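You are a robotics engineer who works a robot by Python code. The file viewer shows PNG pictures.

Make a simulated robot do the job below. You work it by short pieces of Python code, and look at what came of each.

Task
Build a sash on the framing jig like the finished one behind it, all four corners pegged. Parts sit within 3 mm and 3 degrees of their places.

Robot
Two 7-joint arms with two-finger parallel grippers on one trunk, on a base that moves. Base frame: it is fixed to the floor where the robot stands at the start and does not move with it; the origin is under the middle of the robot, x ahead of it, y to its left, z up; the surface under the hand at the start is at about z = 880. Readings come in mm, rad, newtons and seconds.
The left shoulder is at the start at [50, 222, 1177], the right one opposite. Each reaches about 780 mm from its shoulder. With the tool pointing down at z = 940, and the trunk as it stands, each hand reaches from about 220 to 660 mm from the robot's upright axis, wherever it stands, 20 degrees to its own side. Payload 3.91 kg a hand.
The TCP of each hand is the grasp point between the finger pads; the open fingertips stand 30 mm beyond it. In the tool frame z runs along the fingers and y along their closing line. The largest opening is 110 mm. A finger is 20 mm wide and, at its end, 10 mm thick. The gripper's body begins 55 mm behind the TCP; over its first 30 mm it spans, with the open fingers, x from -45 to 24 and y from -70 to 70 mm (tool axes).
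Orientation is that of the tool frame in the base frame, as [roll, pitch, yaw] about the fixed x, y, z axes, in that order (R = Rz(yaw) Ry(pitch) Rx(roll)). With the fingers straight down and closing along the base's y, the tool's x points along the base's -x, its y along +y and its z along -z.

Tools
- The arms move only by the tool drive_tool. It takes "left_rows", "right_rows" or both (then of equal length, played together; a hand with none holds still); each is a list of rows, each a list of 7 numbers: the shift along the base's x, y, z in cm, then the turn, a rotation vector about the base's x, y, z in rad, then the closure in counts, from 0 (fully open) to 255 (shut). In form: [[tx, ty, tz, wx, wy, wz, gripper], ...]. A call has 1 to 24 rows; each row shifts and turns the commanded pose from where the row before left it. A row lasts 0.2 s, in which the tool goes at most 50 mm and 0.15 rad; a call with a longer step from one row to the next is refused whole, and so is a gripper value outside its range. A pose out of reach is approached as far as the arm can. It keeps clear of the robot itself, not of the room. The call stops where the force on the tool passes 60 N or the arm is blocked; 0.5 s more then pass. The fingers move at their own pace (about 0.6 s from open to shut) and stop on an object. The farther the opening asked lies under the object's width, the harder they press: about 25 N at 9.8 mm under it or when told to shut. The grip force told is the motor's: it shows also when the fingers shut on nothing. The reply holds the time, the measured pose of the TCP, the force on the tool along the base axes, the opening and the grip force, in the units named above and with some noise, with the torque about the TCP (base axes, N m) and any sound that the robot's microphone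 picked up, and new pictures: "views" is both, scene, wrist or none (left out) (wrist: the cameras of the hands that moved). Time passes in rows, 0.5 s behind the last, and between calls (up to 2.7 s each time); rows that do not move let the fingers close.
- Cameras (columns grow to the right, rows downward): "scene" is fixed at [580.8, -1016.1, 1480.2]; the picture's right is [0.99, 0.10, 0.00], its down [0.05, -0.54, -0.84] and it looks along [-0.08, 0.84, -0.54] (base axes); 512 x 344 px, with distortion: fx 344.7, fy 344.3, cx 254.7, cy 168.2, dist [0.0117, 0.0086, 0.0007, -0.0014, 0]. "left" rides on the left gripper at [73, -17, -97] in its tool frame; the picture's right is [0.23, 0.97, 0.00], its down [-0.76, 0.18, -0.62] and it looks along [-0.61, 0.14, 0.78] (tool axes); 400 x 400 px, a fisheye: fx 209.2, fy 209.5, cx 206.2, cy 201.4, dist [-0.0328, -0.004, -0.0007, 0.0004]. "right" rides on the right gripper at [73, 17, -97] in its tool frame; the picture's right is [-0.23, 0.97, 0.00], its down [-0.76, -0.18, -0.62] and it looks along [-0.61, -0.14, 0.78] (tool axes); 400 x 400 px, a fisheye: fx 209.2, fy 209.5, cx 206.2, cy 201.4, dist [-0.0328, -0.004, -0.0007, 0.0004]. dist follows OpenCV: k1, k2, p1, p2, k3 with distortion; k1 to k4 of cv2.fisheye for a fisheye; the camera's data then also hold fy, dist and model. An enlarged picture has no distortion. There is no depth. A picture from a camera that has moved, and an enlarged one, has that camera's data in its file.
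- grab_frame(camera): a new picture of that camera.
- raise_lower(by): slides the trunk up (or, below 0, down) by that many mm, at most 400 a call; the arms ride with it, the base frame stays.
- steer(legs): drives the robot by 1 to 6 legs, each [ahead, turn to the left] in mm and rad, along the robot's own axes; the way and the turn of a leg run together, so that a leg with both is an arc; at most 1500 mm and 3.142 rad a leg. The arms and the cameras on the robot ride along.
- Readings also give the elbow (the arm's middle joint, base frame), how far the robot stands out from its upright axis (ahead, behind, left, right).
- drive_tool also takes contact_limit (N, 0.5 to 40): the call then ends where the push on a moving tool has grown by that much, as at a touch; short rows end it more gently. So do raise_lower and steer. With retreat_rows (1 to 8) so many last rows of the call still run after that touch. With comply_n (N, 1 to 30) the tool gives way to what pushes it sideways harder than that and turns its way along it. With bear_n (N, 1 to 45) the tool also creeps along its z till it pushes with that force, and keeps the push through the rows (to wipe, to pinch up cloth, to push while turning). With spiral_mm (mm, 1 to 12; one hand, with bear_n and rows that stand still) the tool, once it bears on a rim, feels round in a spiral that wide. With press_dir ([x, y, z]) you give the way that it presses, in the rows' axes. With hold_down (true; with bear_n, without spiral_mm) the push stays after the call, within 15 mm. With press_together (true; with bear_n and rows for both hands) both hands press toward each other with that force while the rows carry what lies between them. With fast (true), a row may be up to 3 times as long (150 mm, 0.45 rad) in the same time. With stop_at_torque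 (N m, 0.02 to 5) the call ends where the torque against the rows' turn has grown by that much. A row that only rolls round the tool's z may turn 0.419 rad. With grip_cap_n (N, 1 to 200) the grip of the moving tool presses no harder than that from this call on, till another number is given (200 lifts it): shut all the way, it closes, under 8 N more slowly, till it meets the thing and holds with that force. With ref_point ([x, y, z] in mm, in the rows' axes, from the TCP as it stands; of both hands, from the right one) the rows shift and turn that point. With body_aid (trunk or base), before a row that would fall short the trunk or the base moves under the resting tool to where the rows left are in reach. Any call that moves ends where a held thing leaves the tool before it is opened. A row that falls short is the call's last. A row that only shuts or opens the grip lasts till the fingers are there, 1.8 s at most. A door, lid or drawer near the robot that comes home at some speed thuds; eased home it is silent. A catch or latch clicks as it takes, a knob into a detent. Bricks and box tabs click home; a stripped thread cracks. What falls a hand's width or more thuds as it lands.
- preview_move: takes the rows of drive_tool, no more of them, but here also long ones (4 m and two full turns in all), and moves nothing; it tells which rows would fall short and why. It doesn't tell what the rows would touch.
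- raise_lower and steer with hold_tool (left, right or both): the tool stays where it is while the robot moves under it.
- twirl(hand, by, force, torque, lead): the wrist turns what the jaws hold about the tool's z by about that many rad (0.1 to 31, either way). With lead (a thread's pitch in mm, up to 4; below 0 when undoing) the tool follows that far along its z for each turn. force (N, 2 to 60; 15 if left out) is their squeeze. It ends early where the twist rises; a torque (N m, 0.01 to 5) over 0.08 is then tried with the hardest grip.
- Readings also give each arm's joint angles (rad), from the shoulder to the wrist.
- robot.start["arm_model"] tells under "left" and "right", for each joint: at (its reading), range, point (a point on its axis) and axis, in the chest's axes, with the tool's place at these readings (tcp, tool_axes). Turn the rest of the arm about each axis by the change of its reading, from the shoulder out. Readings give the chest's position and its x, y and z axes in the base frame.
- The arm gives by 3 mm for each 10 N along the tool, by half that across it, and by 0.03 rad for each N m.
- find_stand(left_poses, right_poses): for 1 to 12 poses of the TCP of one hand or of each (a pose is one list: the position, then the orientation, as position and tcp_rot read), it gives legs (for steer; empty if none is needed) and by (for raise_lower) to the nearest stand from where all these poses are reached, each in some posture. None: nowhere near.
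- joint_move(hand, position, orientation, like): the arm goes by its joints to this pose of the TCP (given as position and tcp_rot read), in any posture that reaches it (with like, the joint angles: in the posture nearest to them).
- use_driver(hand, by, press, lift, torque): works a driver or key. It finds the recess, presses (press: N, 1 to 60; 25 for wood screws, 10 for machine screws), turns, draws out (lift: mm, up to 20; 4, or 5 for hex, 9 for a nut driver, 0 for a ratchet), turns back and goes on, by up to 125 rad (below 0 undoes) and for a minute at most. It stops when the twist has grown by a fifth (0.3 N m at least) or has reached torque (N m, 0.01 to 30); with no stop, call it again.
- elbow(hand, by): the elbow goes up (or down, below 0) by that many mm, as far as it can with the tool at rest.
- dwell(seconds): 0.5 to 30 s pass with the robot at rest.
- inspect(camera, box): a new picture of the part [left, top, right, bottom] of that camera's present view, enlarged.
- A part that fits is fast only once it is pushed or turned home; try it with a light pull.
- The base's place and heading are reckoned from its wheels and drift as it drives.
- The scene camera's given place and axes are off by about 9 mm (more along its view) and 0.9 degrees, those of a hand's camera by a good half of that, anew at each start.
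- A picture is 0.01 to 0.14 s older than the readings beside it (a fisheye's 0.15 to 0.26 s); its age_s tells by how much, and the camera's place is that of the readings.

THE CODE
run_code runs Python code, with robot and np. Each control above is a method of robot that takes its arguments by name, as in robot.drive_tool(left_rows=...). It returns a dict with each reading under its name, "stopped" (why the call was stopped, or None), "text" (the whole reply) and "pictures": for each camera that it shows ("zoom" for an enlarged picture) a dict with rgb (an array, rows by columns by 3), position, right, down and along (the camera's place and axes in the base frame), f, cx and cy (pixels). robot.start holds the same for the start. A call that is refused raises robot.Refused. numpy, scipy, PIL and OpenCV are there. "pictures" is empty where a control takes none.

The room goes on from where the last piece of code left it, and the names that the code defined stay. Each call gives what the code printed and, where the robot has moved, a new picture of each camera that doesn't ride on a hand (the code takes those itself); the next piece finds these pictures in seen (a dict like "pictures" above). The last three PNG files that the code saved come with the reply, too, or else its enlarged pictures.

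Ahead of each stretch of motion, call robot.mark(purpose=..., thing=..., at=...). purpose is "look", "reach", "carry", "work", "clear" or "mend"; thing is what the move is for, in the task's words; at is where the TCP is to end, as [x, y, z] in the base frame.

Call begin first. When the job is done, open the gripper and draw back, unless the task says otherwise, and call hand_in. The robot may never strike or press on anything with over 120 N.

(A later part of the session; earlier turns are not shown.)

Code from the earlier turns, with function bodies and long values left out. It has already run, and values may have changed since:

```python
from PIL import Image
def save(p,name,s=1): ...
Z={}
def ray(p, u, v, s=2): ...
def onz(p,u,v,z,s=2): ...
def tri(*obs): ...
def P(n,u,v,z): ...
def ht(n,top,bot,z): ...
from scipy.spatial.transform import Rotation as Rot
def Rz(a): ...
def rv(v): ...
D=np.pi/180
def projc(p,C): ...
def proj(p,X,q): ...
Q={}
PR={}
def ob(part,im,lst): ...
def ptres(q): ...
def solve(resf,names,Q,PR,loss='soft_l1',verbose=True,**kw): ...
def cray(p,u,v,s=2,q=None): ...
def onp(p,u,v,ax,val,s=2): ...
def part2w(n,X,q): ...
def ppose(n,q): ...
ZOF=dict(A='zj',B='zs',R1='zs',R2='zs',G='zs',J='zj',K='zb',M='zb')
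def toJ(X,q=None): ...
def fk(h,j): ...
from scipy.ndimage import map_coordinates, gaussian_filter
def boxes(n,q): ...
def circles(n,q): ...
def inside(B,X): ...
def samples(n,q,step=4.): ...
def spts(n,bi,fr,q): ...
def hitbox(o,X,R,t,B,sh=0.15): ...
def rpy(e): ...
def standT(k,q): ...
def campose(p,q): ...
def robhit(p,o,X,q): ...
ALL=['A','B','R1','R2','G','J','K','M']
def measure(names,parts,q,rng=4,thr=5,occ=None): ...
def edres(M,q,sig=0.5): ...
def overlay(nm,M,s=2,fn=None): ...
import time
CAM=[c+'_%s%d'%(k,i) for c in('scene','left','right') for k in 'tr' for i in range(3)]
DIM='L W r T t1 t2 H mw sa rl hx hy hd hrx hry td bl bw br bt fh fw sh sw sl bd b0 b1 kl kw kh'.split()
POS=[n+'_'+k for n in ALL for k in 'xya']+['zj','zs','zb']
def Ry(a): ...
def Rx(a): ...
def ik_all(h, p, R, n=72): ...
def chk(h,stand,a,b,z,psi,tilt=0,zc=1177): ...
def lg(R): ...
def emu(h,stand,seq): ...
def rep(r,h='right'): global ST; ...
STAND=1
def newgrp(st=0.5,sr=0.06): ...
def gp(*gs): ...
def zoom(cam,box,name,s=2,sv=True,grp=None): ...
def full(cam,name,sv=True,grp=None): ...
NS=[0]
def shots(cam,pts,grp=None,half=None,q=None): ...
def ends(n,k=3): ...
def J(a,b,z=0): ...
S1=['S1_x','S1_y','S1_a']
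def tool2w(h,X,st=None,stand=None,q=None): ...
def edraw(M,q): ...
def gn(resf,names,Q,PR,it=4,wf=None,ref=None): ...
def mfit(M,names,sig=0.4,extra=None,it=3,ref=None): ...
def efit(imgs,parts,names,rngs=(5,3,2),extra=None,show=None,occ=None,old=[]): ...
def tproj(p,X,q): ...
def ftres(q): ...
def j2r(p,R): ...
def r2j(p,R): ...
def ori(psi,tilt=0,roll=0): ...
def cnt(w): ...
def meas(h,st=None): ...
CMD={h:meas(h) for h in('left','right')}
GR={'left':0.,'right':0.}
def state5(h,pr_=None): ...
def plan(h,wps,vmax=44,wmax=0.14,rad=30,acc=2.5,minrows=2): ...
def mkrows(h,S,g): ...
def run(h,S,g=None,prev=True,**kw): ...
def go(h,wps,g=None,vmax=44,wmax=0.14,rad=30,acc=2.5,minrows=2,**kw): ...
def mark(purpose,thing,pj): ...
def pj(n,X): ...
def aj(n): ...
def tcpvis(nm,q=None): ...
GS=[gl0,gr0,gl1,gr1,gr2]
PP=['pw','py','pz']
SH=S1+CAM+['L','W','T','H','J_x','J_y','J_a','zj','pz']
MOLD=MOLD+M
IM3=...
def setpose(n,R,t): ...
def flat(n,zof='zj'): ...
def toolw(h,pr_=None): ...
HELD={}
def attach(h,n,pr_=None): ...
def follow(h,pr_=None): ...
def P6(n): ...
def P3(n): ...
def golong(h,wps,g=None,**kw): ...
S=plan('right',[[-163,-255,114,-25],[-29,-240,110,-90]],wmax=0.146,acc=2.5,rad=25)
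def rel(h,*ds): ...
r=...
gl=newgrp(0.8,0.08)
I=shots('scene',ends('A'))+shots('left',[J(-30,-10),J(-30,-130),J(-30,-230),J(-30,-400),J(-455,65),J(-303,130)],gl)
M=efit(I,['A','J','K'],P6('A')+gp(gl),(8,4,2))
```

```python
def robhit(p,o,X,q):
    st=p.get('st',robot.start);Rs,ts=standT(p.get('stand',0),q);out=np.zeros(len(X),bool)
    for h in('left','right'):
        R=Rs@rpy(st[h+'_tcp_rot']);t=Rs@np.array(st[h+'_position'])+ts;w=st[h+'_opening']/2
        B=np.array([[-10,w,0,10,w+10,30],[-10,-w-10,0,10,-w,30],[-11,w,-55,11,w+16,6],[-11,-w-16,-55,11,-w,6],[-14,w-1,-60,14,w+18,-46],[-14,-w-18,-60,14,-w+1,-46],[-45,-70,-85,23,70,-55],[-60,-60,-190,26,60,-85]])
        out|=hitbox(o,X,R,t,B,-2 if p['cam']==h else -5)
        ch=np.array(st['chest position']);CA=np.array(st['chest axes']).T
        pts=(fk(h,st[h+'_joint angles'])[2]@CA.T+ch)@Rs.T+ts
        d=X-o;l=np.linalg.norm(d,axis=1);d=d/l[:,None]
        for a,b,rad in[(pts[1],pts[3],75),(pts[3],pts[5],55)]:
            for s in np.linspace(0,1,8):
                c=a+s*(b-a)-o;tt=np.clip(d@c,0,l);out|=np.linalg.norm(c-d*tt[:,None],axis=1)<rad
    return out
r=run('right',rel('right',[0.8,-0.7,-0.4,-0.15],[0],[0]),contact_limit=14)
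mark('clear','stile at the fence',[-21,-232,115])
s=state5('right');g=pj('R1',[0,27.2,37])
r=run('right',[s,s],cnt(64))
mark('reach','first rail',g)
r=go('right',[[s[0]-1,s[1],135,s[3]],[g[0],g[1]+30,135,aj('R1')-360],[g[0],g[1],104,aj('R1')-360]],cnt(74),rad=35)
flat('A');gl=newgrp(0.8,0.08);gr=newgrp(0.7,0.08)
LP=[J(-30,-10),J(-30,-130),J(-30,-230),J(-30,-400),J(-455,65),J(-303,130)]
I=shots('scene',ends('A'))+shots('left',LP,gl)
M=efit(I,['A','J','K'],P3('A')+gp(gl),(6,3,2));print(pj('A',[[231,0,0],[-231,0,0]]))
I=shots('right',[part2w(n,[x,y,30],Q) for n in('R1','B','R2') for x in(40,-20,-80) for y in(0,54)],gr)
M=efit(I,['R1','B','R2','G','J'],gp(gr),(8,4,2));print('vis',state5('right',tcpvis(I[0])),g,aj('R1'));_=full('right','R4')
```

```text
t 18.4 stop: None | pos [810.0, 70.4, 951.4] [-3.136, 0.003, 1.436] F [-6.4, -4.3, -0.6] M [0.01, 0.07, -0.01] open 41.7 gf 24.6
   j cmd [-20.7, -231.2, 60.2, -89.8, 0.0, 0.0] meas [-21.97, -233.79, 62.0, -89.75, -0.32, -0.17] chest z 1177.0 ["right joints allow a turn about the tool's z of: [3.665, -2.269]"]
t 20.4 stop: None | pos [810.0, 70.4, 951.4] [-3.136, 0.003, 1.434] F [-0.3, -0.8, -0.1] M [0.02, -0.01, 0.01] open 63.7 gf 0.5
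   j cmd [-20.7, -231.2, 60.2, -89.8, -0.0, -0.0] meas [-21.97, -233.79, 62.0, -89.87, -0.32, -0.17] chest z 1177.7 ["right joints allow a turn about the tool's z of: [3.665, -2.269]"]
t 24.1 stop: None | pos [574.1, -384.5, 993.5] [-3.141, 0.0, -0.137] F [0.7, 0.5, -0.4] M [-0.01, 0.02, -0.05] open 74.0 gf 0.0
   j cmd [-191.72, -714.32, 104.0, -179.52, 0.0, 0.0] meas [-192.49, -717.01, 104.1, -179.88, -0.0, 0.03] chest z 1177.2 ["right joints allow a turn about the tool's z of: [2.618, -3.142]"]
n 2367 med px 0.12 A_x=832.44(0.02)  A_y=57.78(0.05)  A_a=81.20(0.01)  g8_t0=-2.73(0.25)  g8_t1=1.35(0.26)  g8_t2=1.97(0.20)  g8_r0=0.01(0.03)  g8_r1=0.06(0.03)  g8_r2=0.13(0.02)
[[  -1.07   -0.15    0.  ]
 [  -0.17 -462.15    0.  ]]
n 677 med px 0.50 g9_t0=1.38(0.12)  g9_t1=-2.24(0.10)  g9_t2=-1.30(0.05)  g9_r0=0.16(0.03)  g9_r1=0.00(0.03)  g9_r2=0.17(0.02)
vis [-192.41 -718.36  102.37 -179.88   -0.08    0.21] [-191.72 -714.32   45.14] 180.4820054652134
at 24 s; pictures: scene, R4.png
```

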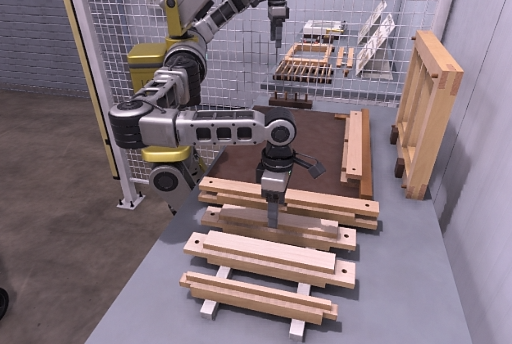

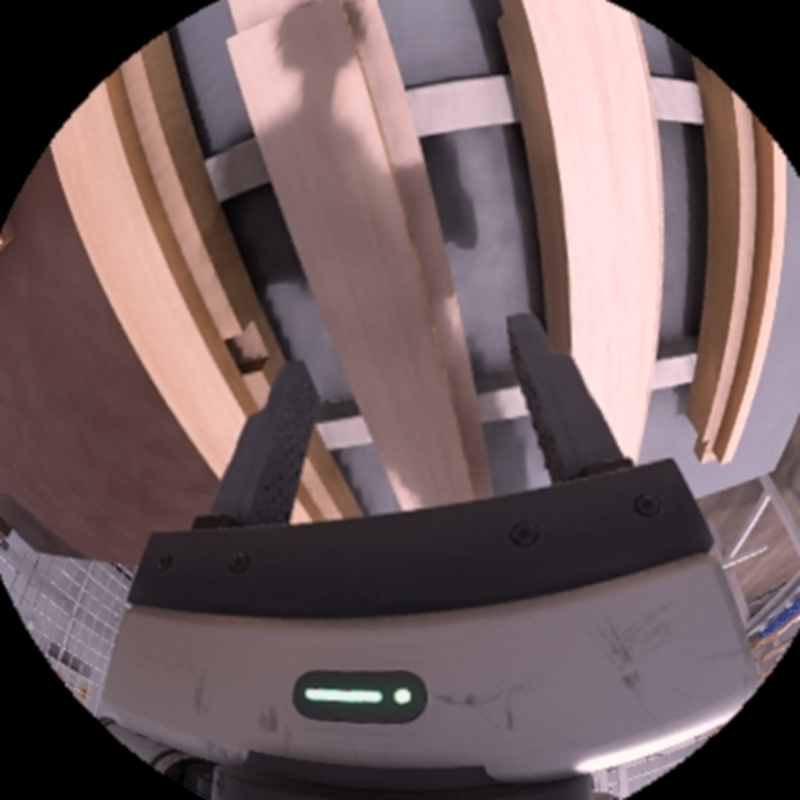

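```python
_boxes=boxes;_circles=circles
def boxes(n,q): return _boxes(n.split('#')[0],q)
def circles(n,q): return _circles(n.split('#')[0],q)
import inspect as _i
def signs(M):
    out=[]
    for m in M:
        nm,n,bi,fr,u,nv,w=m[:7];g=Z[nm]['g'].mean(2)
        a=map_coordinates(g,[(u+1.5*nv)[:,1],(u+1.5*nv)[:,0]],order=1);b=map_coordinates(g,[(u-1.5*nv)[:,1],(u-1.5*nv)[:,0]],order=1)
        SG[id(u)]=(u,(a-b)/(a+b+10)*3)
    return M
SG={}
def edraw(M,q):
    out=[];cp={}
    for m in M:
        nm,n,bi,fr,u,nv,w=m
        if id(u) not in SG: signs([m])
        if nm not in cp: cp[nm]=campose(Z[nm],q)
        o,R=cp[nm]; out.append(((projc(Z[nm],(spts(n,bi,fr,q)-o)@R)-u)*nv).sum(1)-q['beta_'+Z[nm]['cam']]*SG[id(u)][1])
    return np.concatenate(out) if out else np.zeros(0)
BET=['beta_scene','beta_left','beta_right']
for k in BET: Q[k]=0;PR[k]=(0,0.5)
a0=Q['J_a']-114.3;t=J(-162.16,-268.57)-Rz(a0*D)@[0,21,0];Q.update({'A#0_x':t[0],'A#0_y':t[1],'A#0_a':a0});ZOF['A#0']='zj'
MOLD=[(m[0],'A#0' if m[1]=='A' else m[1])+m[2:] for m in MOLD]
POS+=P3('A#0');GS+=[gl,gr]
for k in PR:
    if k[0]=='g' and '_t' in k: PR[k]=(0,1.0)
    if k[0]=='g' and '_r' in k: PR[k]=(0,0.12)
IR=I+shots('right',[part2w(n,[x,y,30],Q) for n,y in(('G',0),('R1',27)) for x in(130,0,-130)],gr)
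IL=[k for k,p in Z.items() if p.get('grp')==gl and k[-1]!='f']
IS=shots('scene',ends('A')+[J(0,-530)])
mfit(MOLD,P3('A#0'))
t0=time.time()
def GALL(): return S1+CAM+DIM+POS+gp(*GS)+PP+BET
M=efit(IR+IL+IS,ALL,GALL(),(4,2),extra=ftres,old=MOLD,show=SH+DIM+BET+['zs']+gp(gr,gl));print(time.time()-t0)
print(np.median(np.abs(edraw([m for m in M if m[0] in IR],Q))),np.median(np.abs(edraw(MOLD,Q))))
print(pj('A',[[231,0,0],[-231,0,0]]))
print('vis',state5('right',tcpvis(IR[0])),pj('R1',[0,27.2,37]),aj('R1'))
def mosaic(nms,M,fn,k=3):
    ims=[overlay(n,M,1) for n in nms];h,w=ims[0].shape[:2];ims+=[np.zeros_like(ims[0])]*(-len(ims)%k)
    Image.fromarray(np.vstack([np.hstack(ims[i:i+k]) for i in range(0,len(ims),k)])).save(fn)
mosaic(IR[:9],M,'o1.png')
```

```text
n 3272 med px 0.12 S1_x=0.33(0.98)  S1_y=-2.80(1.00)  S1_a=-0.89(0.09)  scene_t0=2.28(1.87)  scene_t1=-4.36(1.17)  scene_t2=17.68(1.73)  scene_r0=0.07(0.01)  scene_r1=-0.24(0.08)  scene_r2=0.38(0.05)  left_t0=3.35(0.24)  left_t1=-0.66(0.53)  left_t2=6.29(1.06)  left_r0=-0.02(0.07)  left_r1=0.17(0.08)  left_r2=-0.33(0.07)  right_t0=2.82(0.23)  right_t1=-4.05(0.52)  right_t2=-4.78(1.08)  right_r0=0.30(0.06)  right_r1=-0.42(0.07)  right_r2=0.30(0.07)  L=459.71(0.68)  W=54.00(0.08)  T=43.96(0.07)  H=359.65(0.54)  J_x=865.92(1.35)  J_y=284.11(1.24)  J_a=-8.98(0.10)  zj=891.48(1.22)  pz=29.81(0.77)  L=459.71(0.68)  W=54.00(0.08)  r=11.98(0.02)  T=43.96(0.07)  t1=14.56(0.04)  t2=28.94(0.05)  H=359.65(0.54)  mw=22.31(0.07)  sa=54.19(0.10)  rl=359.29(0.54)  hx=27.00(0.06)  hy=21.01(0.05)  hd=10.20(0.06)  hrx=20.93(0.06)  hry=27.08(0.07)  td=10.59(0.08)  bl=301.31(0.47)  bw=34.05(0.07)  br=10.09(0.05)  bt=21.96(0.16)  fh=29.44(0.08)  fw=29.15(0.06)  sh=11.66(0.09)  sw=29.02(0.10)  sl=100.66(0.17)  bd=450.34(0.67)  b0=-530.11(0.79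)  b1=68.38(0.15)  kl=189.91(0.30)  kw=40.02(0.09)  kh=25.81(0.09)  beta_scene=0.04(0.01)  beta_left=0.08(0.03)  beta_right=0.14(0.02)  zs=899.59(1.21)  g9_t0=0.12(0.85)  g9_t1=-0.62(0.83)  g9_t2=-0.67(0.45)  g9_r0=0.47(0.06)  g9_r1=0.00(0.06)  g9_r2=0.12(0.06)  g8_t0=-1.72(0.60)  g8_t1=0.71(0.63)  g8_t2=1.32(0.48)  g8_r0=-0.01(0.07)  g8_r1=0.04(0.07)  g8_r2=0.05(0.07)
7.150728464126587
0.18922126364423775 0.11847541673255746
[[  -1.13    1.1     0.  ]
 [  -0.24 -460.89    0.  ]]
vis [-191.36 -715.    101.1  -179.83   -0.12    0.52] [-190.64 -710.55   45.11] 180.47184367138925
at 24 s; pictures: o1.png
```

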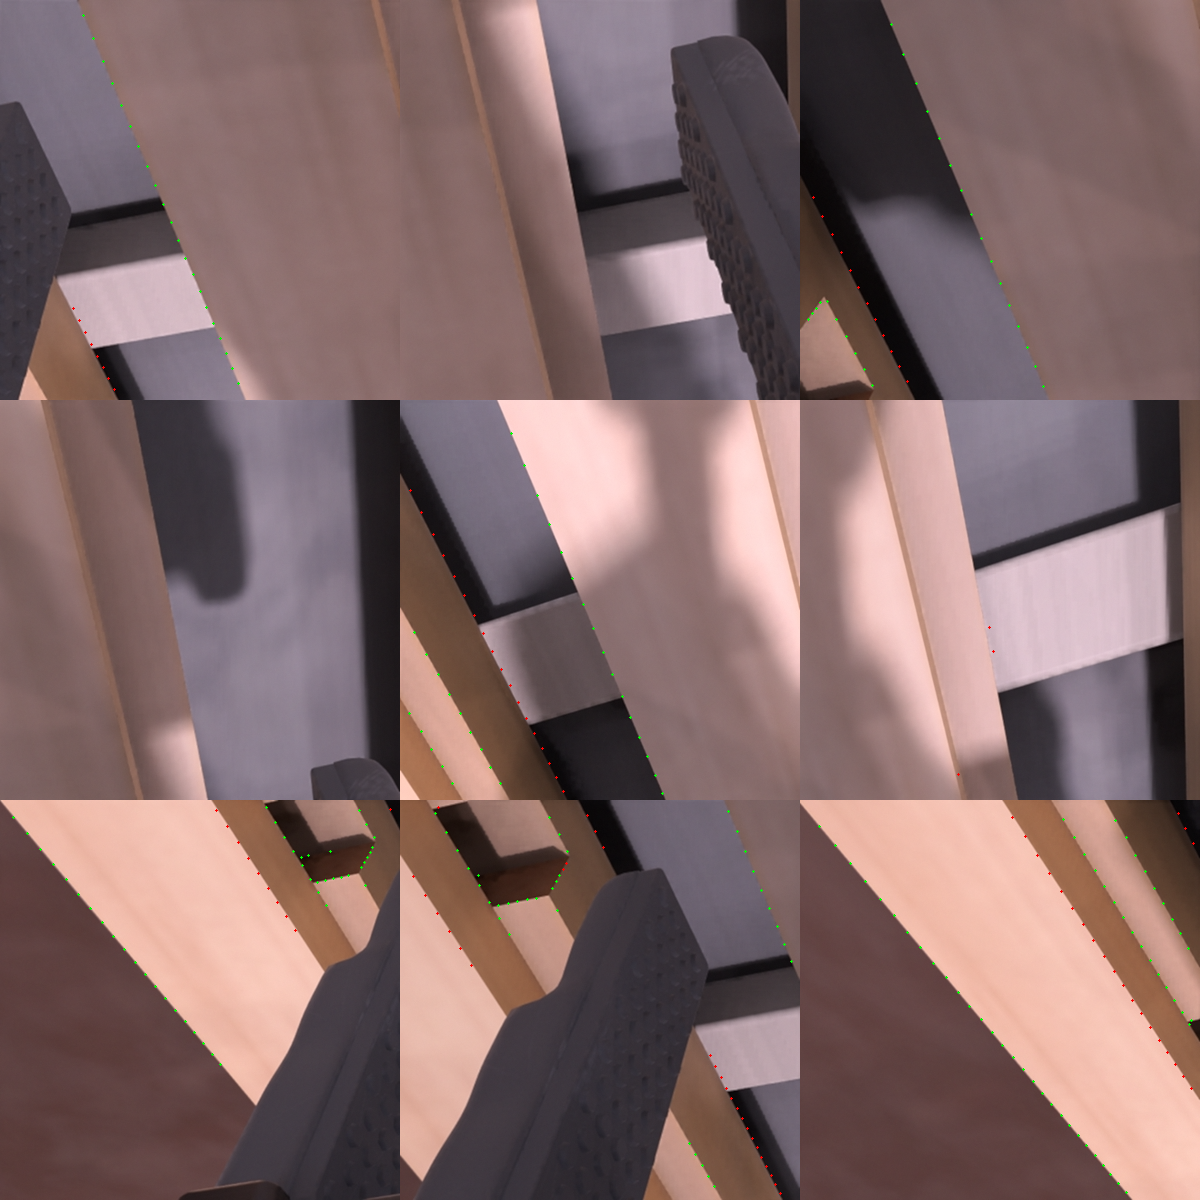

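```python
for k in gp(gr): Q[k]=0
mfit(MOLD,GALL(),0.4,ftres)
ff=IR[0].split('_')[0]+'_f'
efit([ff],ALL,gp(gr),(5,3,2));M=efit(IR,ALL,gp(gr),(14,8,4))
M=efit(IR+IL+IS,ALL,GALL(),(8,4,2),extra=ftres,old=MOLD,show=SH+DIM+BET+['zs']+gp(gr,gl))
print(np.median(np.abs(edraw([m for m in M if m[0] in IR],Q))),np.median(np.abs(edraw(MOLD,Q))))
print(pj('A',[[Q['L']/2,0,0],[-Q['L']/2,0,0]]))
print('vis',state5('right',tcpvis(IR[0])),pj('R1',[0,27.2,37]),aj('R1'))
mosaic(IR[:9],M,'o1.png');mosaic(IS,M,'o2.png',2)
```

```text
n 1012 med px 0.09 g9_t0=2.17(0.25)  g9_t1=-4.04(0.12)  g9_t2=0.89(0.08)  g9_r0=0.10(0.03)  g9_r1=0.14(0.05)  g9_r2=0.27(0.03)
n 1948 med px 0.15 g9_t0=2.90(0.09)  g9_t1=-3.68(0.06)  g9_t2=0.72(0.03)  g9_r0=0.04(0.02)  g9_r1=0.11(0.02)  g9_r2=0.18(0.01)
n 4387 med px 0.11 S1_x=0.55(0.98)  S1_y=-2.62(1.00)  S1_a=-0.88(0.09)  scene_t0=2.27(1.87)  scene_t1=-4.01(1.17)  scene_t2=16.40(1.73)  scene_r0=0.07(0.01)  scene_r1=-0.24(0.08)  scene_r2=0.38(0.05)  left_t0=3.34(0.25)  left_t1=-0.62(0.53)  left_t2=5.85(1.06)  left_r0=-0.02(0.07)  left_r1=0.18(0.08)  left_r2=-0.33(0.07)  right_t0=2.46(0.23)  right_t1=-3.91(0.53)  right_t2=-5.36(1.08)  right_r0=0.33(0.06)  right_r1=-0.30(0.07)  right_r2=0.38(0.07)  L=460.25(0.68)  W=54.07(0.08)  T=44.04(0.07)  H=360.03(0.54)  J_x=866.26(1.35)  J_y=284.38(1.24)  J_a=-8.97(0.10)  zj=891.20(1.22)  pz=29.83(0.77)  L=460.25(0.68)  W=54.07(0.08)  r=12.02(0.02)  T=44.04(0.07)  t1=14.55(0.04)  t2=28.97(0.05)  H=360.03(0.54)  mw=22.41(0.07)  sa=54.26(0.10)  rl=359.71(0.54)  hx=27.03(0.06)  hy=21.04(0.05)  hd=10.21(0.06)  hrx=20.94(0.06)  hry=27.10(0.07)  td=10.60(0.08)  bl=301.68(0.47)  bw=34.02(0.06)  br=10.15(0.04)  bt=21.97(0.16)  fh=29.47(0.07)  fw=29.19(0.06)  sh=11.70(0.09)  sw=29.05(0.10)  sl=100.77(0.17)  bd=450.87(0.67)  b0=-530.73(0.79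)  b1=68.50(0.15)  kl=190.13(0.30)  kw=40.08(0.09)  kh=25.83(0.09)  beta_scene=0.04(0.01)  beta_left=0.08(0.03)  beta_right=0.14(0.02)  zs=899.30(1.22)  g9_t0=0.47(0.85)  g9_t1=-0.84(0.83)  g9_t2=1.01(0.45)  g9_r0=0.01(0.06)  g9_r1=0.08(0.06)  g9_r2=0.11(0.06)  g8_t0=-1.78(0.60)  g8_t1=0.74(0.63)  g8_t2=1.21(0.49)  g8_r0=-0.01(0.07)  g8_r1=0.05(0.08)  g8_r2=0.05(0.07)
0.117762149570193 0.11728365993498685
[[  -1.13   -0.04    0.  ]
 [  -0.24 -460.28    0.  ]]
vis [-191.11 -715.97  102.91 -179.83   -0.14    0.06] [-190.87 -711.34   45.09] 180.48708064819164
at 24 s; pictures: o1.png, o2.png
```

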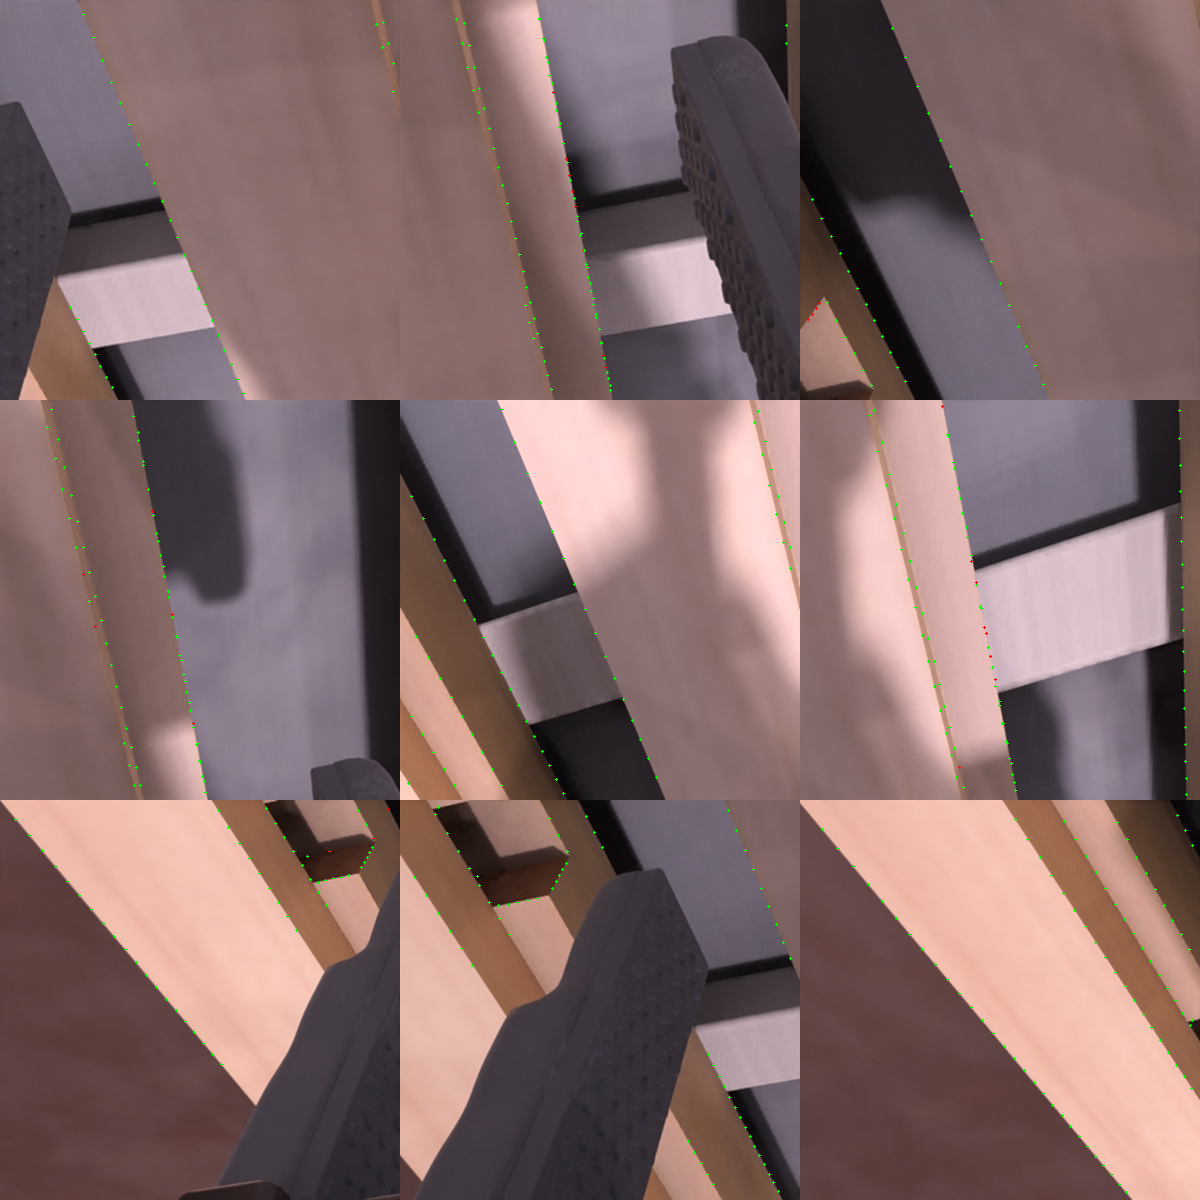

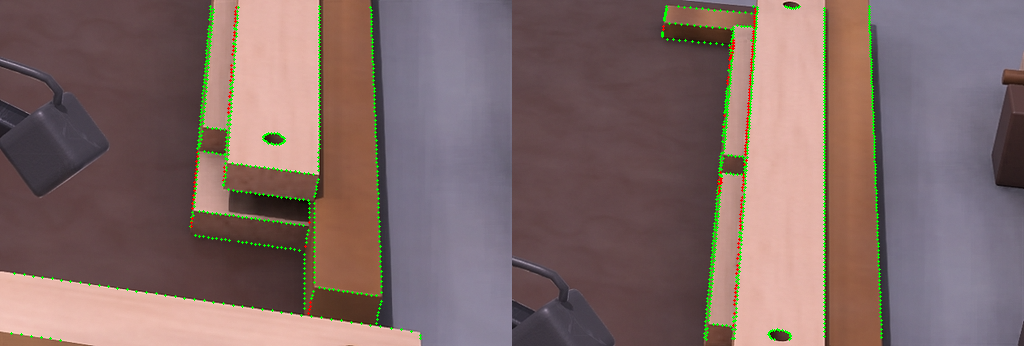

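```python
MOLD=MOLD+M
for k,v in dict(L=460,H=360).items(): PR[k]=(v,0.03)
for k,v in dict(W=54,T=44,r=12).items(): PR[k]=(v,0.02)
mfit(MOLD,GALL(),0.35,ftres)
NF=[0]
def freeze(n):
    global MOLD,POS
    NF[0]+=1;k=n+'#%d'%NF[0];ZOF[k]=ZOF[n]
    for c in 'xya': Q[k+'_'+c]=Q[n+'_'+c]
    MOLD=[(m[0],k if m[1]==n else m[1])+m[2:] for m in MOLD];POS=[p for p in POS if p not in P3(n)]+P3(k)
freeze('A');freeze('R1')
CMD['right']=tcpvis(IR[0])
g=pj('R1',[0,27,37]);ps=aj('R1')-360
S=plan('right',[[g[0],g[1],84,ps],[*g,ps]],vmax=22,acc=1.5,rad=8);S=np.r_[S,[S[-1]]*2]
r=run('right',S,[cnt(74)]*(len(S)-1)+[255.])
def handfit(h,parts,pts,free=[],extraimgs=[],st=1.5,sr=0.2,show=None):
    g_=newgrp(st,sr);I=shots(h,pts,g_);ff='%s%d_f'%(h[0],NS[0])
    efit([ff],parts,gp(g_),(5,3),show=[]);M=efit(I+extraimgs,parts,gp(g_)+free,(12,6,3,2),show=free if show is None else show)
    return I,M
I,M=handfit('right',['R1','B','R2','G'],[part2w(n,[x,y,30],Q) for n in('R1','B','R2') for x in(20,-30,-80) for y in(0,54)],P3('R1'),shots('scene',ends('R1')))
print('vis',state5('right',tcpvis(I[0])),pj('R1',[0,27,37]),aj('R1'));mosaic(I[:6],M,'o1.png')
```

```text
t 26.2 stop: None | pos [573.6, -378.1, 935.7] [3.14, 0.002, -0.13] F [-0.1, 0.1, 0.2] M [0.06, -0.01, 0.0] open 54.2 gf 24.9
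   j cmd [-190.82, -710.8, 45.09, -179.52, 0.0, 0.0] meas [-191.3, -709.25, 44.34, -179.36, -0.11, -0.09] chest z 1177.2 ["right joints allow a turn about the tool's z of: [2.618, -3.142]"]
n 458 med px 0.18 
n 1868 med px 0.15 R1_x=571.03(0.03)  R1_y=-359.76(0.02)  R1_a=171.51(0.01)
vis [-190.68 -709.12   44.79 -179.36   -0.06   -0.11] [-190.74 -709.09   45.09] 180.4816804461171
at 26 s; pictures: scene, o1.png
```

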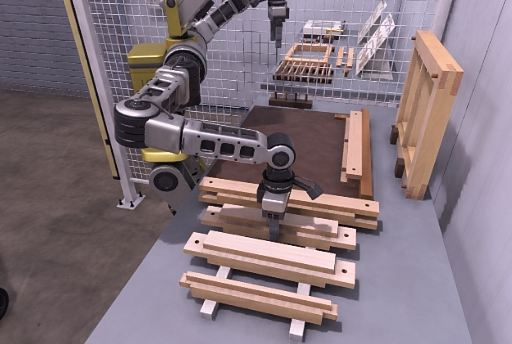

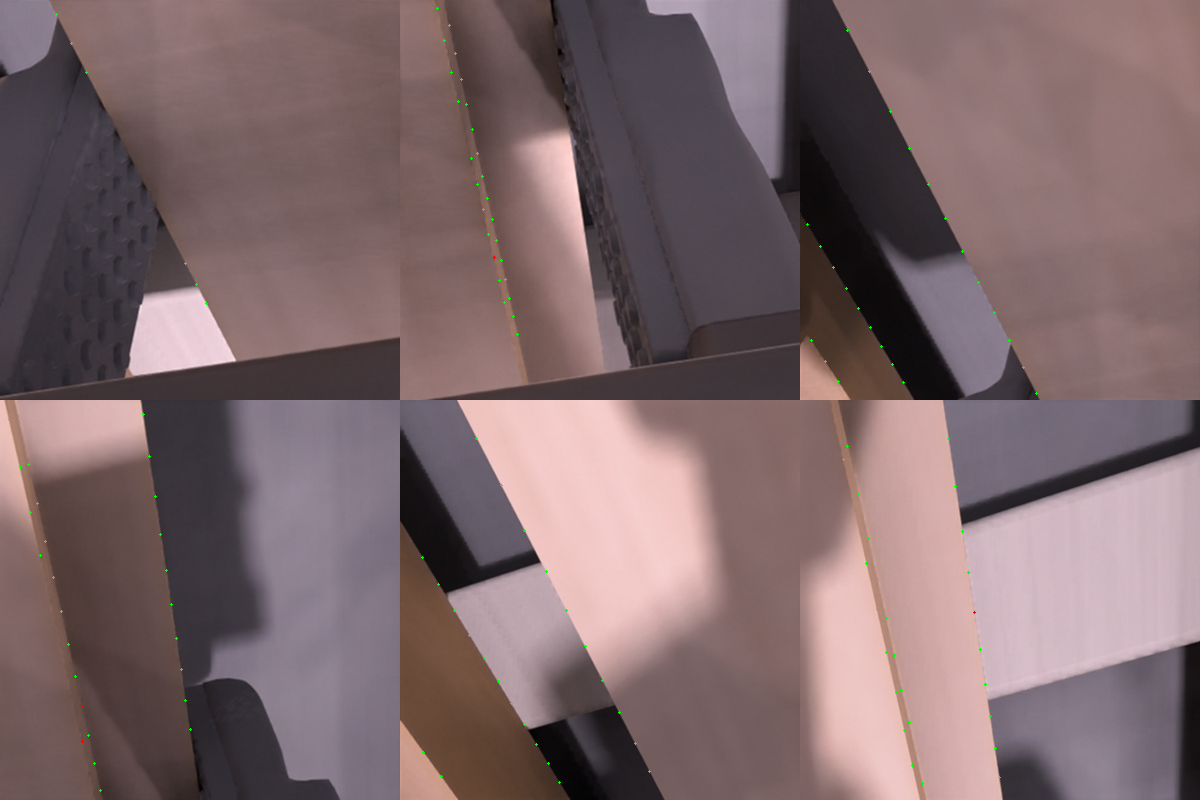

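```python
CMD['right']=tcpvis(I[0]);attach('right','R1')
def tcp_for(h,a,b,z,yaw,loc):
    # TCP state (j frame) that puts the held part's local point loc at (a,b,z), level, at that yaw
    n,R,t=HELD[h];Rp=Rz(yaw*D);tp=np.array([a,b,z])-Rp@loc;Rt=Rp@R.T;tt=tp-Rt@t
    return state5(h,j2r(tt,Rt))
def locate(h,n,lp=None,static=['A','J','K'],rng=(12,6,3,2)):
    follow(h,meas(h));g_=newgrp(1.5,0.15);g2=newgrp(1.5,0.2)
    IL=shots('left',ends(n,4)+(lp or LP),g_);fl='l%d_f'%NS[0]
    IS=shots('scene',ends(n,3));fs='s%d_f'%NS[0]
    efit([fl,fs],[n]+static,P6(n)+gp(g_),(4,2),show=[])
    M=efit(IL+IS,[n]+static,P6(n)+gp(g_),rng,show=P6(n))
    return IL,IS,M
def resync(h):
    n,R,t=HELD[h];Rp,tp=ppose(n,Q);Rt=Rp@R.T;tt=tp-Rt@t;Rs,ts=standT(STAND,Q);CMD[h]=(Rs.T@(tt-ts),Rs.T@Rt)
def rinfo(n):
    if n=='G': print('G tips',pj(n,[[-151,0,0],[151,0,0]]).tolist(),'yaw',aj(n),'roll',Q.get(n+'_r'))
    else: print(n,'outer ends',np.round(pj(n,[[-180,0,0],[180,0,0]]),2).tolist(),'inner',np.round(pj(n,[[-180,54,0],[180,54,0]]),2).tolist(),'yaw %.2f'%aj(n))
mark('carry','first rail into the stile',[-180,-27,37])
s=state5('right');e=tcp_for('right',-244,-29.5,5,180,[0,27,0]);print(e)
r=golong('right',[[s[0],s[1],112,*s[3:]],[e[0],e[1]-10,100,*e[3:]],e],rad=35)
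IL,IS,M=locate('right','R1');rinfo('R1');mosaic(IL,M,'o1.png');mosaic(IS,M,'o2.png',2)
```

```text
[-243.94  -29.53   41.7  -179.84   -0.06   -0.11]
rows 20
t 30.8 stop: None | pos [617.1, 302.5, 933.6] [-3.141, -0.002, -0.141] F [0.8, -0.1, -3.1] M [-0.02, 0.04, 0.02] open 54.2 gf 25.6
   j cmd [-243.94, -29.53, 41.7, -179.84, -0.06, -0.11] meas [-243.94, -29.3, 42.24, -179.99, 0.11, 0.03] chest z 1178.0 ["right joints allow a turn about the tool's z of: [1.396, -4.538]"]
n 2274 med px 0.27 
n 1801 med px 0.15 R1_x=624.88(0.05)  R1_y=319.41(0.15)  R1_z=895.03(0.09)  R1_a=170.93(0.04)  R1_r=0.02(0.11)  R1_p=0.09(0.03)
R1 outer ends [[-63.63, -3.17, 3.94], [-423.63, -2.5, 3.39]] inner [[-63.73, -57.17, 3.96], [-423.73, -56.5, 3.41]] yaw 179.89
at 31 s; pictures: scene, o1.png, o2.png
```

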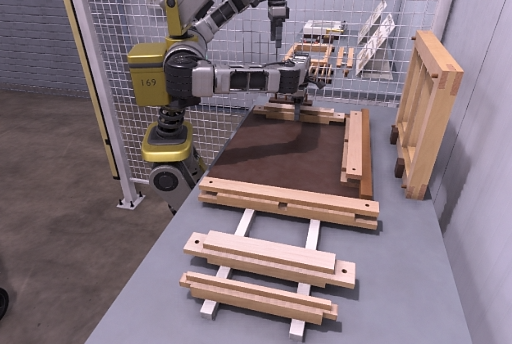

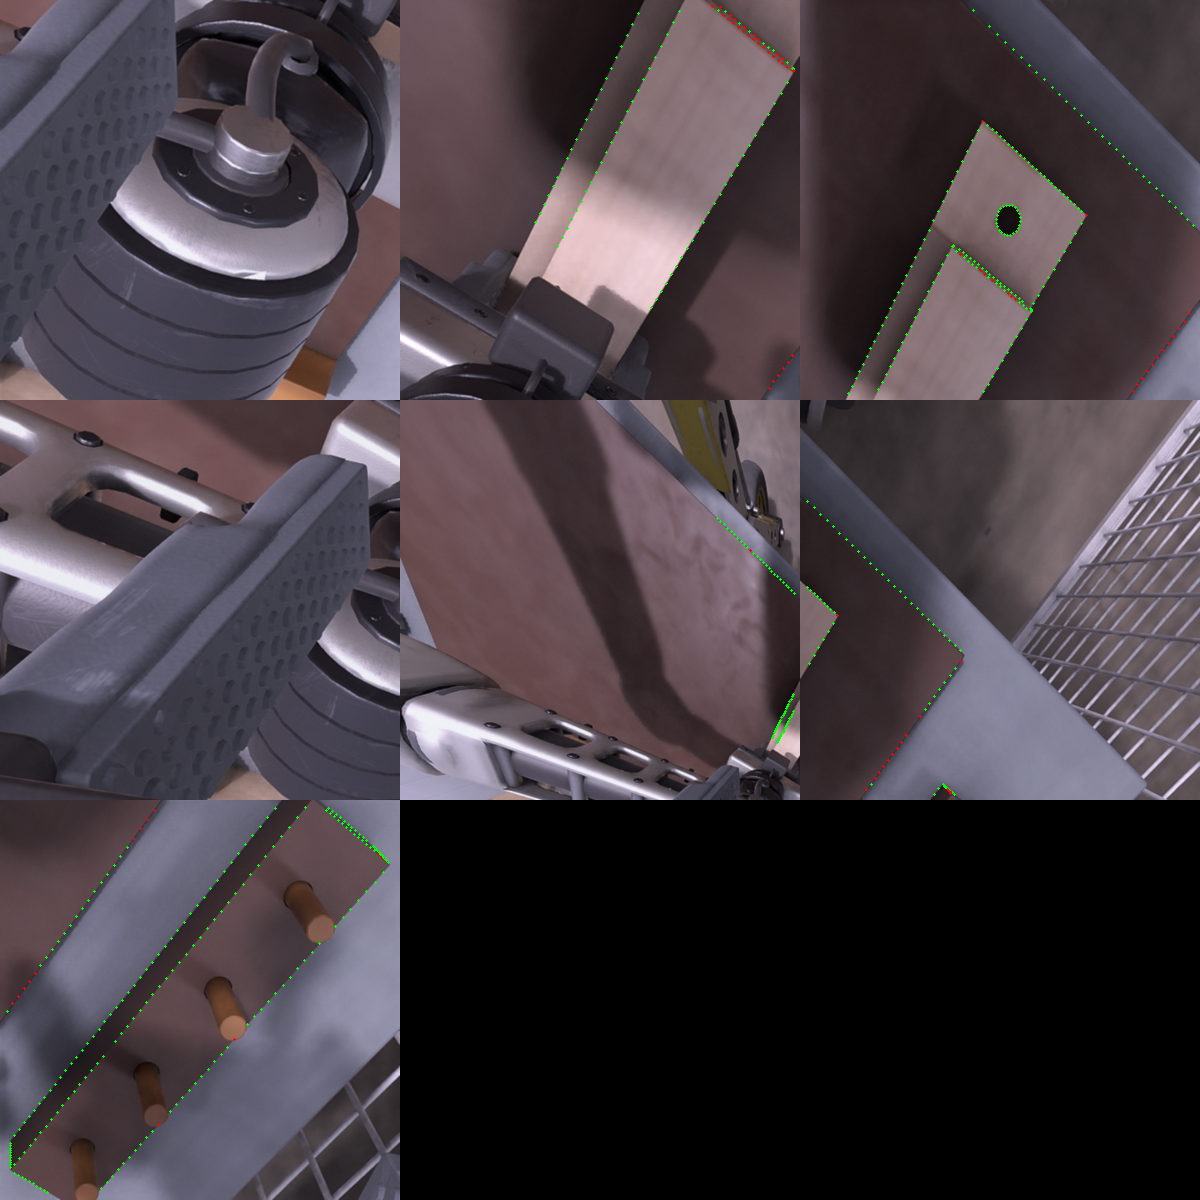

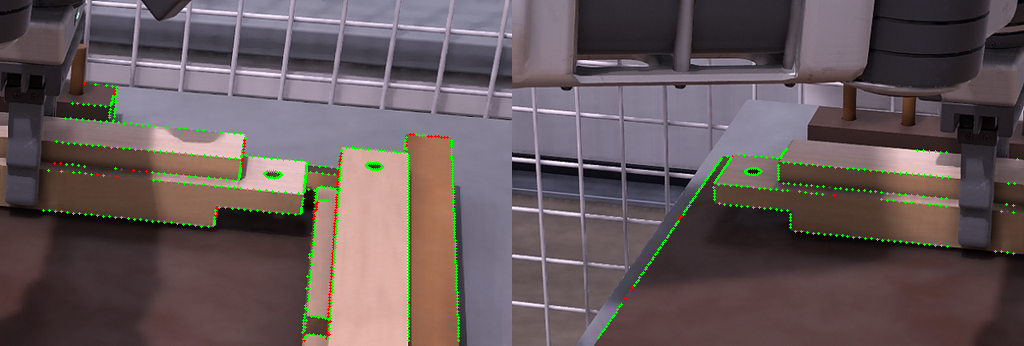

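```python
resync('right')
e1=tcp_for('right',-239,-27+1.8,2,180,[0,27,0]);e2=tcp_for('right',-230.7,-27+1.8,1.5,180,[0,27,0])
r=go('right',[e1,e2],vmax=4,acc=1,rad=3,contact_limit=6)
IL,IS,M=locate('right','R1');rinfo('R1');mosaic(IS,M,'o2.png',2)
```

```text
t 32.1 stop: None | pos [631.3, 304.6, 931.0] [-3.141, -0.002, -0.141] F [0.5, 0.0, -3.1] M [0.0, 0.0, 0.02] open 54.2 gf 25.2
   j cmd [-230.64, -25.23, 38.2, -179.84, -0.06, -0.11] meas [-230.18, -25.22, 39.64, -179.99, 0.11, 0.03] chest z 1178.0 ["right joints allow a turn about the tool's z of: [1.396, -4.538]"]
n 2278 med px 0.24 
n 1783 med px 0.20 R1_x=638.37(0.05)  R1_y=321.92(0.15)  R1_z=893.42(0.10)  R1_a=171.13(0.04)  R1_r=0.02(0.11)  R1_p=-0.00(0.03)
R1 outer ends [[-50.7, 2.05, 2.05], [-410.7, 1.45, 2.06]] inner [[-50.61, -51.95, 2.08], [-410.61, -52.55, 2.08]] yaw 180.10
at 32 s; pictures: scene, o2.png
```

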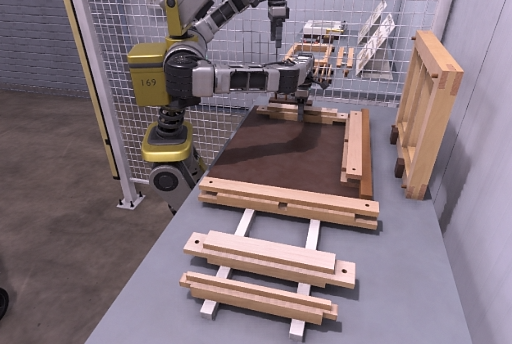

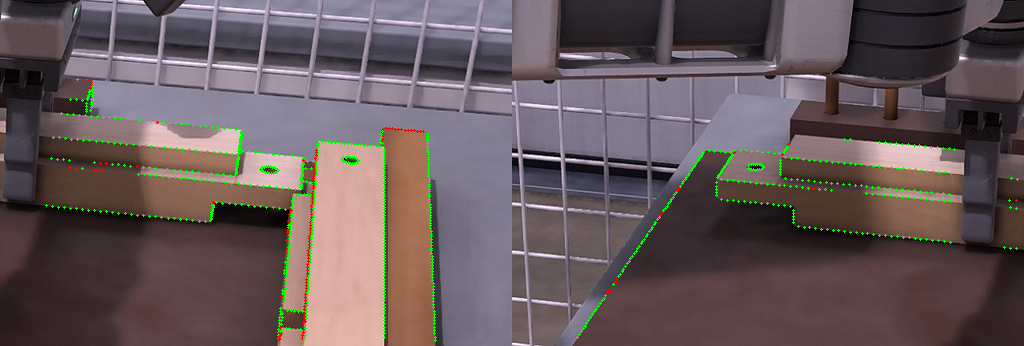

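```python
resync('right')
def FJ(r,h='right'): return Rz(-Q['J_a']*D)@standT(STAND,Q)[0]@np.array(r[h+'_ft_force'])
r=run('right',rel('right',[0,-1.2,-1.3,-0.05],[0,-1.2,-1.2,-0.05],[1,0,-0.4],[2],[2],[2],[2],[2],[2],[2],[2]),contact_limit=10);print(FJ(r))
IL,IS,M=locate('right','R1');rinfo('R1');mosaic(IS,M,'o2.png',2)
```

```text
t 34.8 stop: None | pos [650.7, 301.3, 927.6] [3.139, 0.001, -0.145] F [-0.7, -1.5, -2.9] M [-0.05, 0.03, -0.14] open 54.2 gf 24.5
   j cmd [-213.59, -27.67, 35.86, -179.85, -0.06, -0.13] meas [-210.51, -25.76, 36.24, -180.22, -0.06, -0.15] chest z 1178.0 ["right joints allow a turn about the tool's z of: [1.571, -4.363]"]
[-0.48 -1.58 -2.9 ]
n 2201 med px 0.27 
n 1635 med px 0.14 R1_x=656.91(0.05)  R1_y=317.57(0.14)  R1_z=891.32(0.09)  R1_a=170.81(0.04)  R1_r=0.09(0.10)  R1_p=0.01(0.03)
R1 outer ends [[-31.71, -0.36, -0.01], [-391.71, 1.04, -0.08]] inner [[-31.92, -54.36, 0.08], [-391.92, -52.96, 0.01]] yaw 179.78
at 35 s; pictures: scene, o2.png
```

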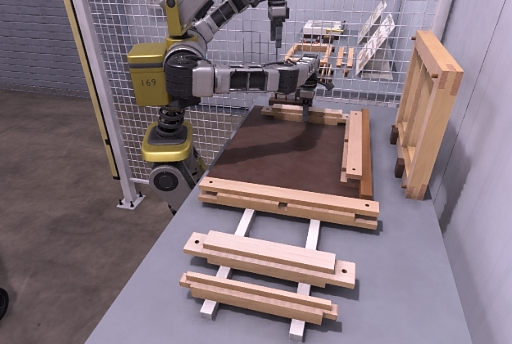

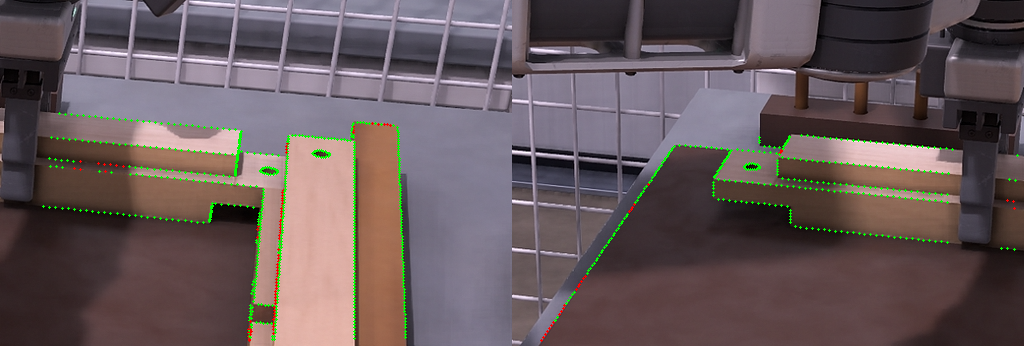

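```python
resync('right');mark('work','first rail into the stile',[-180,-27,37])
r=run('right',rel('right',*([[5,-0.12,0]]*5+[[3.5],[2.5],[1.5],[1.5],[1],[0],[0]])),contact_limit=22);print(FJ(r))
IL,IS,M=locate('right','R1');M=efit(IS+shots('scene',ends('A')),['A','R1'],P3('A')+['R1_x','R1_y','R1_a'],(3,2));rinfo('R1');print(pj('A',[[230,0,0],[-230,0,0]]));_=zoom('scene',[310,100,396,158],'s')
```

```text
t 37.4 stop: None | pos [681.1, 296.4, 928.4] [3.138, 0.0, -0.143] F [-4.1, -1.3, -2.5] M [-0.04, -0.03, -0.14] open 54.2 gf 24.5
   j cmd [-176.76, -27.23, 36.7, -180.07, -0.05, -0.2] meas [-179.72, -26.34, 37.04, -180.11, -0.0, -0.21] chest z 1178.0 ["right joints allow a turn about the tool's z of: [1.571, -4.189]"]
[-3.88 -1.86 -2.5 ]
n 2140 med px 0.24 
n 1516 med px 0.17 R1_x=688.22(0.07)  R1_y=312.09(0.14)  R1_z=891.46(0.09)  R1_a=170.99(0.04)  R1_r=0.09(0.10)  R1_p=-0.07(0.03)
n 1684 med px 0.12 A_x=829.87(0.02)  A_y=56.71(0.06)  A_a=81.01(0.01)  R1_x=688.25(0.08)  R1_y=312.10(0.07)  R1_a=170.99(0.04)
R1 outer ends [[0.1, -0.3, -0.12], [-359.9, -0.06, 0.32]] inner [[0.07, -54.3, -0.03], [-359.93, -54.06, 0.41]] yaw 179.96
[[  -0.12   -0.37    0.  ]
 [  -0.27 -460.37    0.  ]]
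at 37 s; pictures: scene, s.png
```

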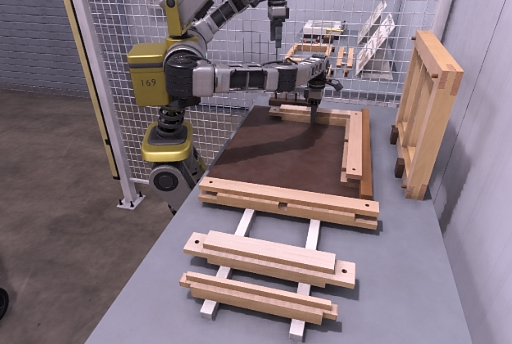

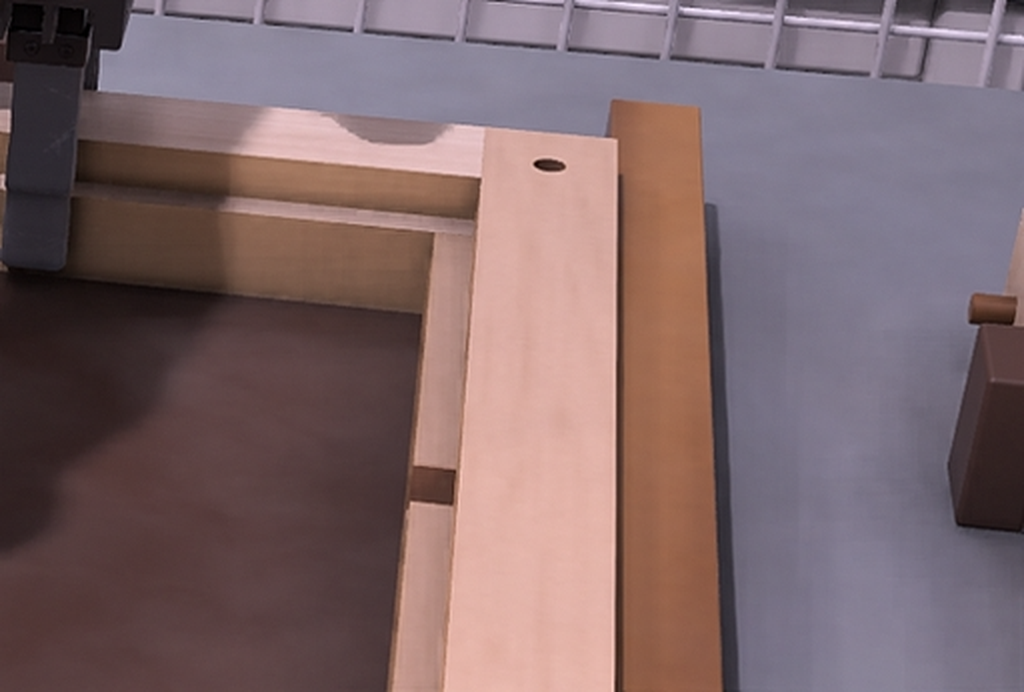

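```python
resync('right');s=state5('right');g=pj('G',[0,0,37]);ps=aj('G')-360
mark('clear','first rail',[-180,-27,110])
r=run('right',[s],cnt(72))
mark('reach','glazing bar',g)
S=plan('right',[[s[0],s[1],118,s[3]],[g[0],g[1]+25,122,ps],[g[0],g[1],100,ps]],rad=32,vmax=48);print(len(S))
r=run('right',S,[cnt(72)]*8+[cnt(56)]*(len(S)-8))
flat('R1');I=shots('scene',ends('A')+ends('R1'));gl=newgrp(1.5,0.15);IL=shots('left',ends('R1')+LP,gl)
M=efit(I+IL,['A','R1','J','K'],P3('A')+P3('R1')+gp(gl),(10,5,3,2),show=[]);rinfo('R1');print(pj('A',[[230,0,0],[-230,0,0]]));mosaic(IL[:6],M,'o2.png')
I,M=handfit('right',['B','R2','G'],[part2w(n,[x,y,30],Q) for n,y in(('G',0),('R2',27)) for x in(40,-20,-80,-130)])
print('vis',state5('right',tcpvis(I[0])),g,ps);mosaic(I[:6],M,'o1.png')
```

```text
t 38.4 stop: None | pos [681.3, 296.4, 928.6] [3.138, 0.0, -0.143] F [0.6, 0.0, 0.0] M [0.02, -0.04, -0.01] open 72.0 gf 0.0
   j cmd [-179.81, -27.15, 36.84, -179.88, -0.13, -0.2] meas [-179.52, -26.31, 37.24, -180.11, -0.0, -0.21] chest z 1178.0 ["right joints allow a turn about the tool's z of: [1.571, -4.189]"]
22
t 43.3 stop: None | pos [549.5, -573.0, 988.5] [-3.138, -0.004, -0.136] F [0.3, 1.6, 0.1] M [0.0, 0.02, -0.04] open 56.1 gf 0.1
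   j cmd [-190.8, -905.86, 100.0, -179.71, 0.0, 0.0] meas [-187.75, -905.61, 97.14, -179.71, 0.23, 0.21] chest z 1177.0 ["right joints allow a turn about the tool's z of: [3.316, -2.443]"]
n 2987 med px 0.14 
R1 outer ends [[-0.04, -0.26, 0.0], [-360.04, 0.35, 0.0]] inner [[-0.13, -54.26, 0.0], [-360.13, -53.65, 0.0]] yaw 179.90
[[  -0.17   -0.34    0.  ]
 [  -0.26 -460.34    0.  ]]
n 840 med px 0.12 
n 731 med px 0.13 
vis [-187.45 -905.39   97.31 -179.79    0.11    0.37] [-190.8  -905.86   45.09] -179.7107916309126
at 43 s; pictures: scene, o2.png, o1.png
```

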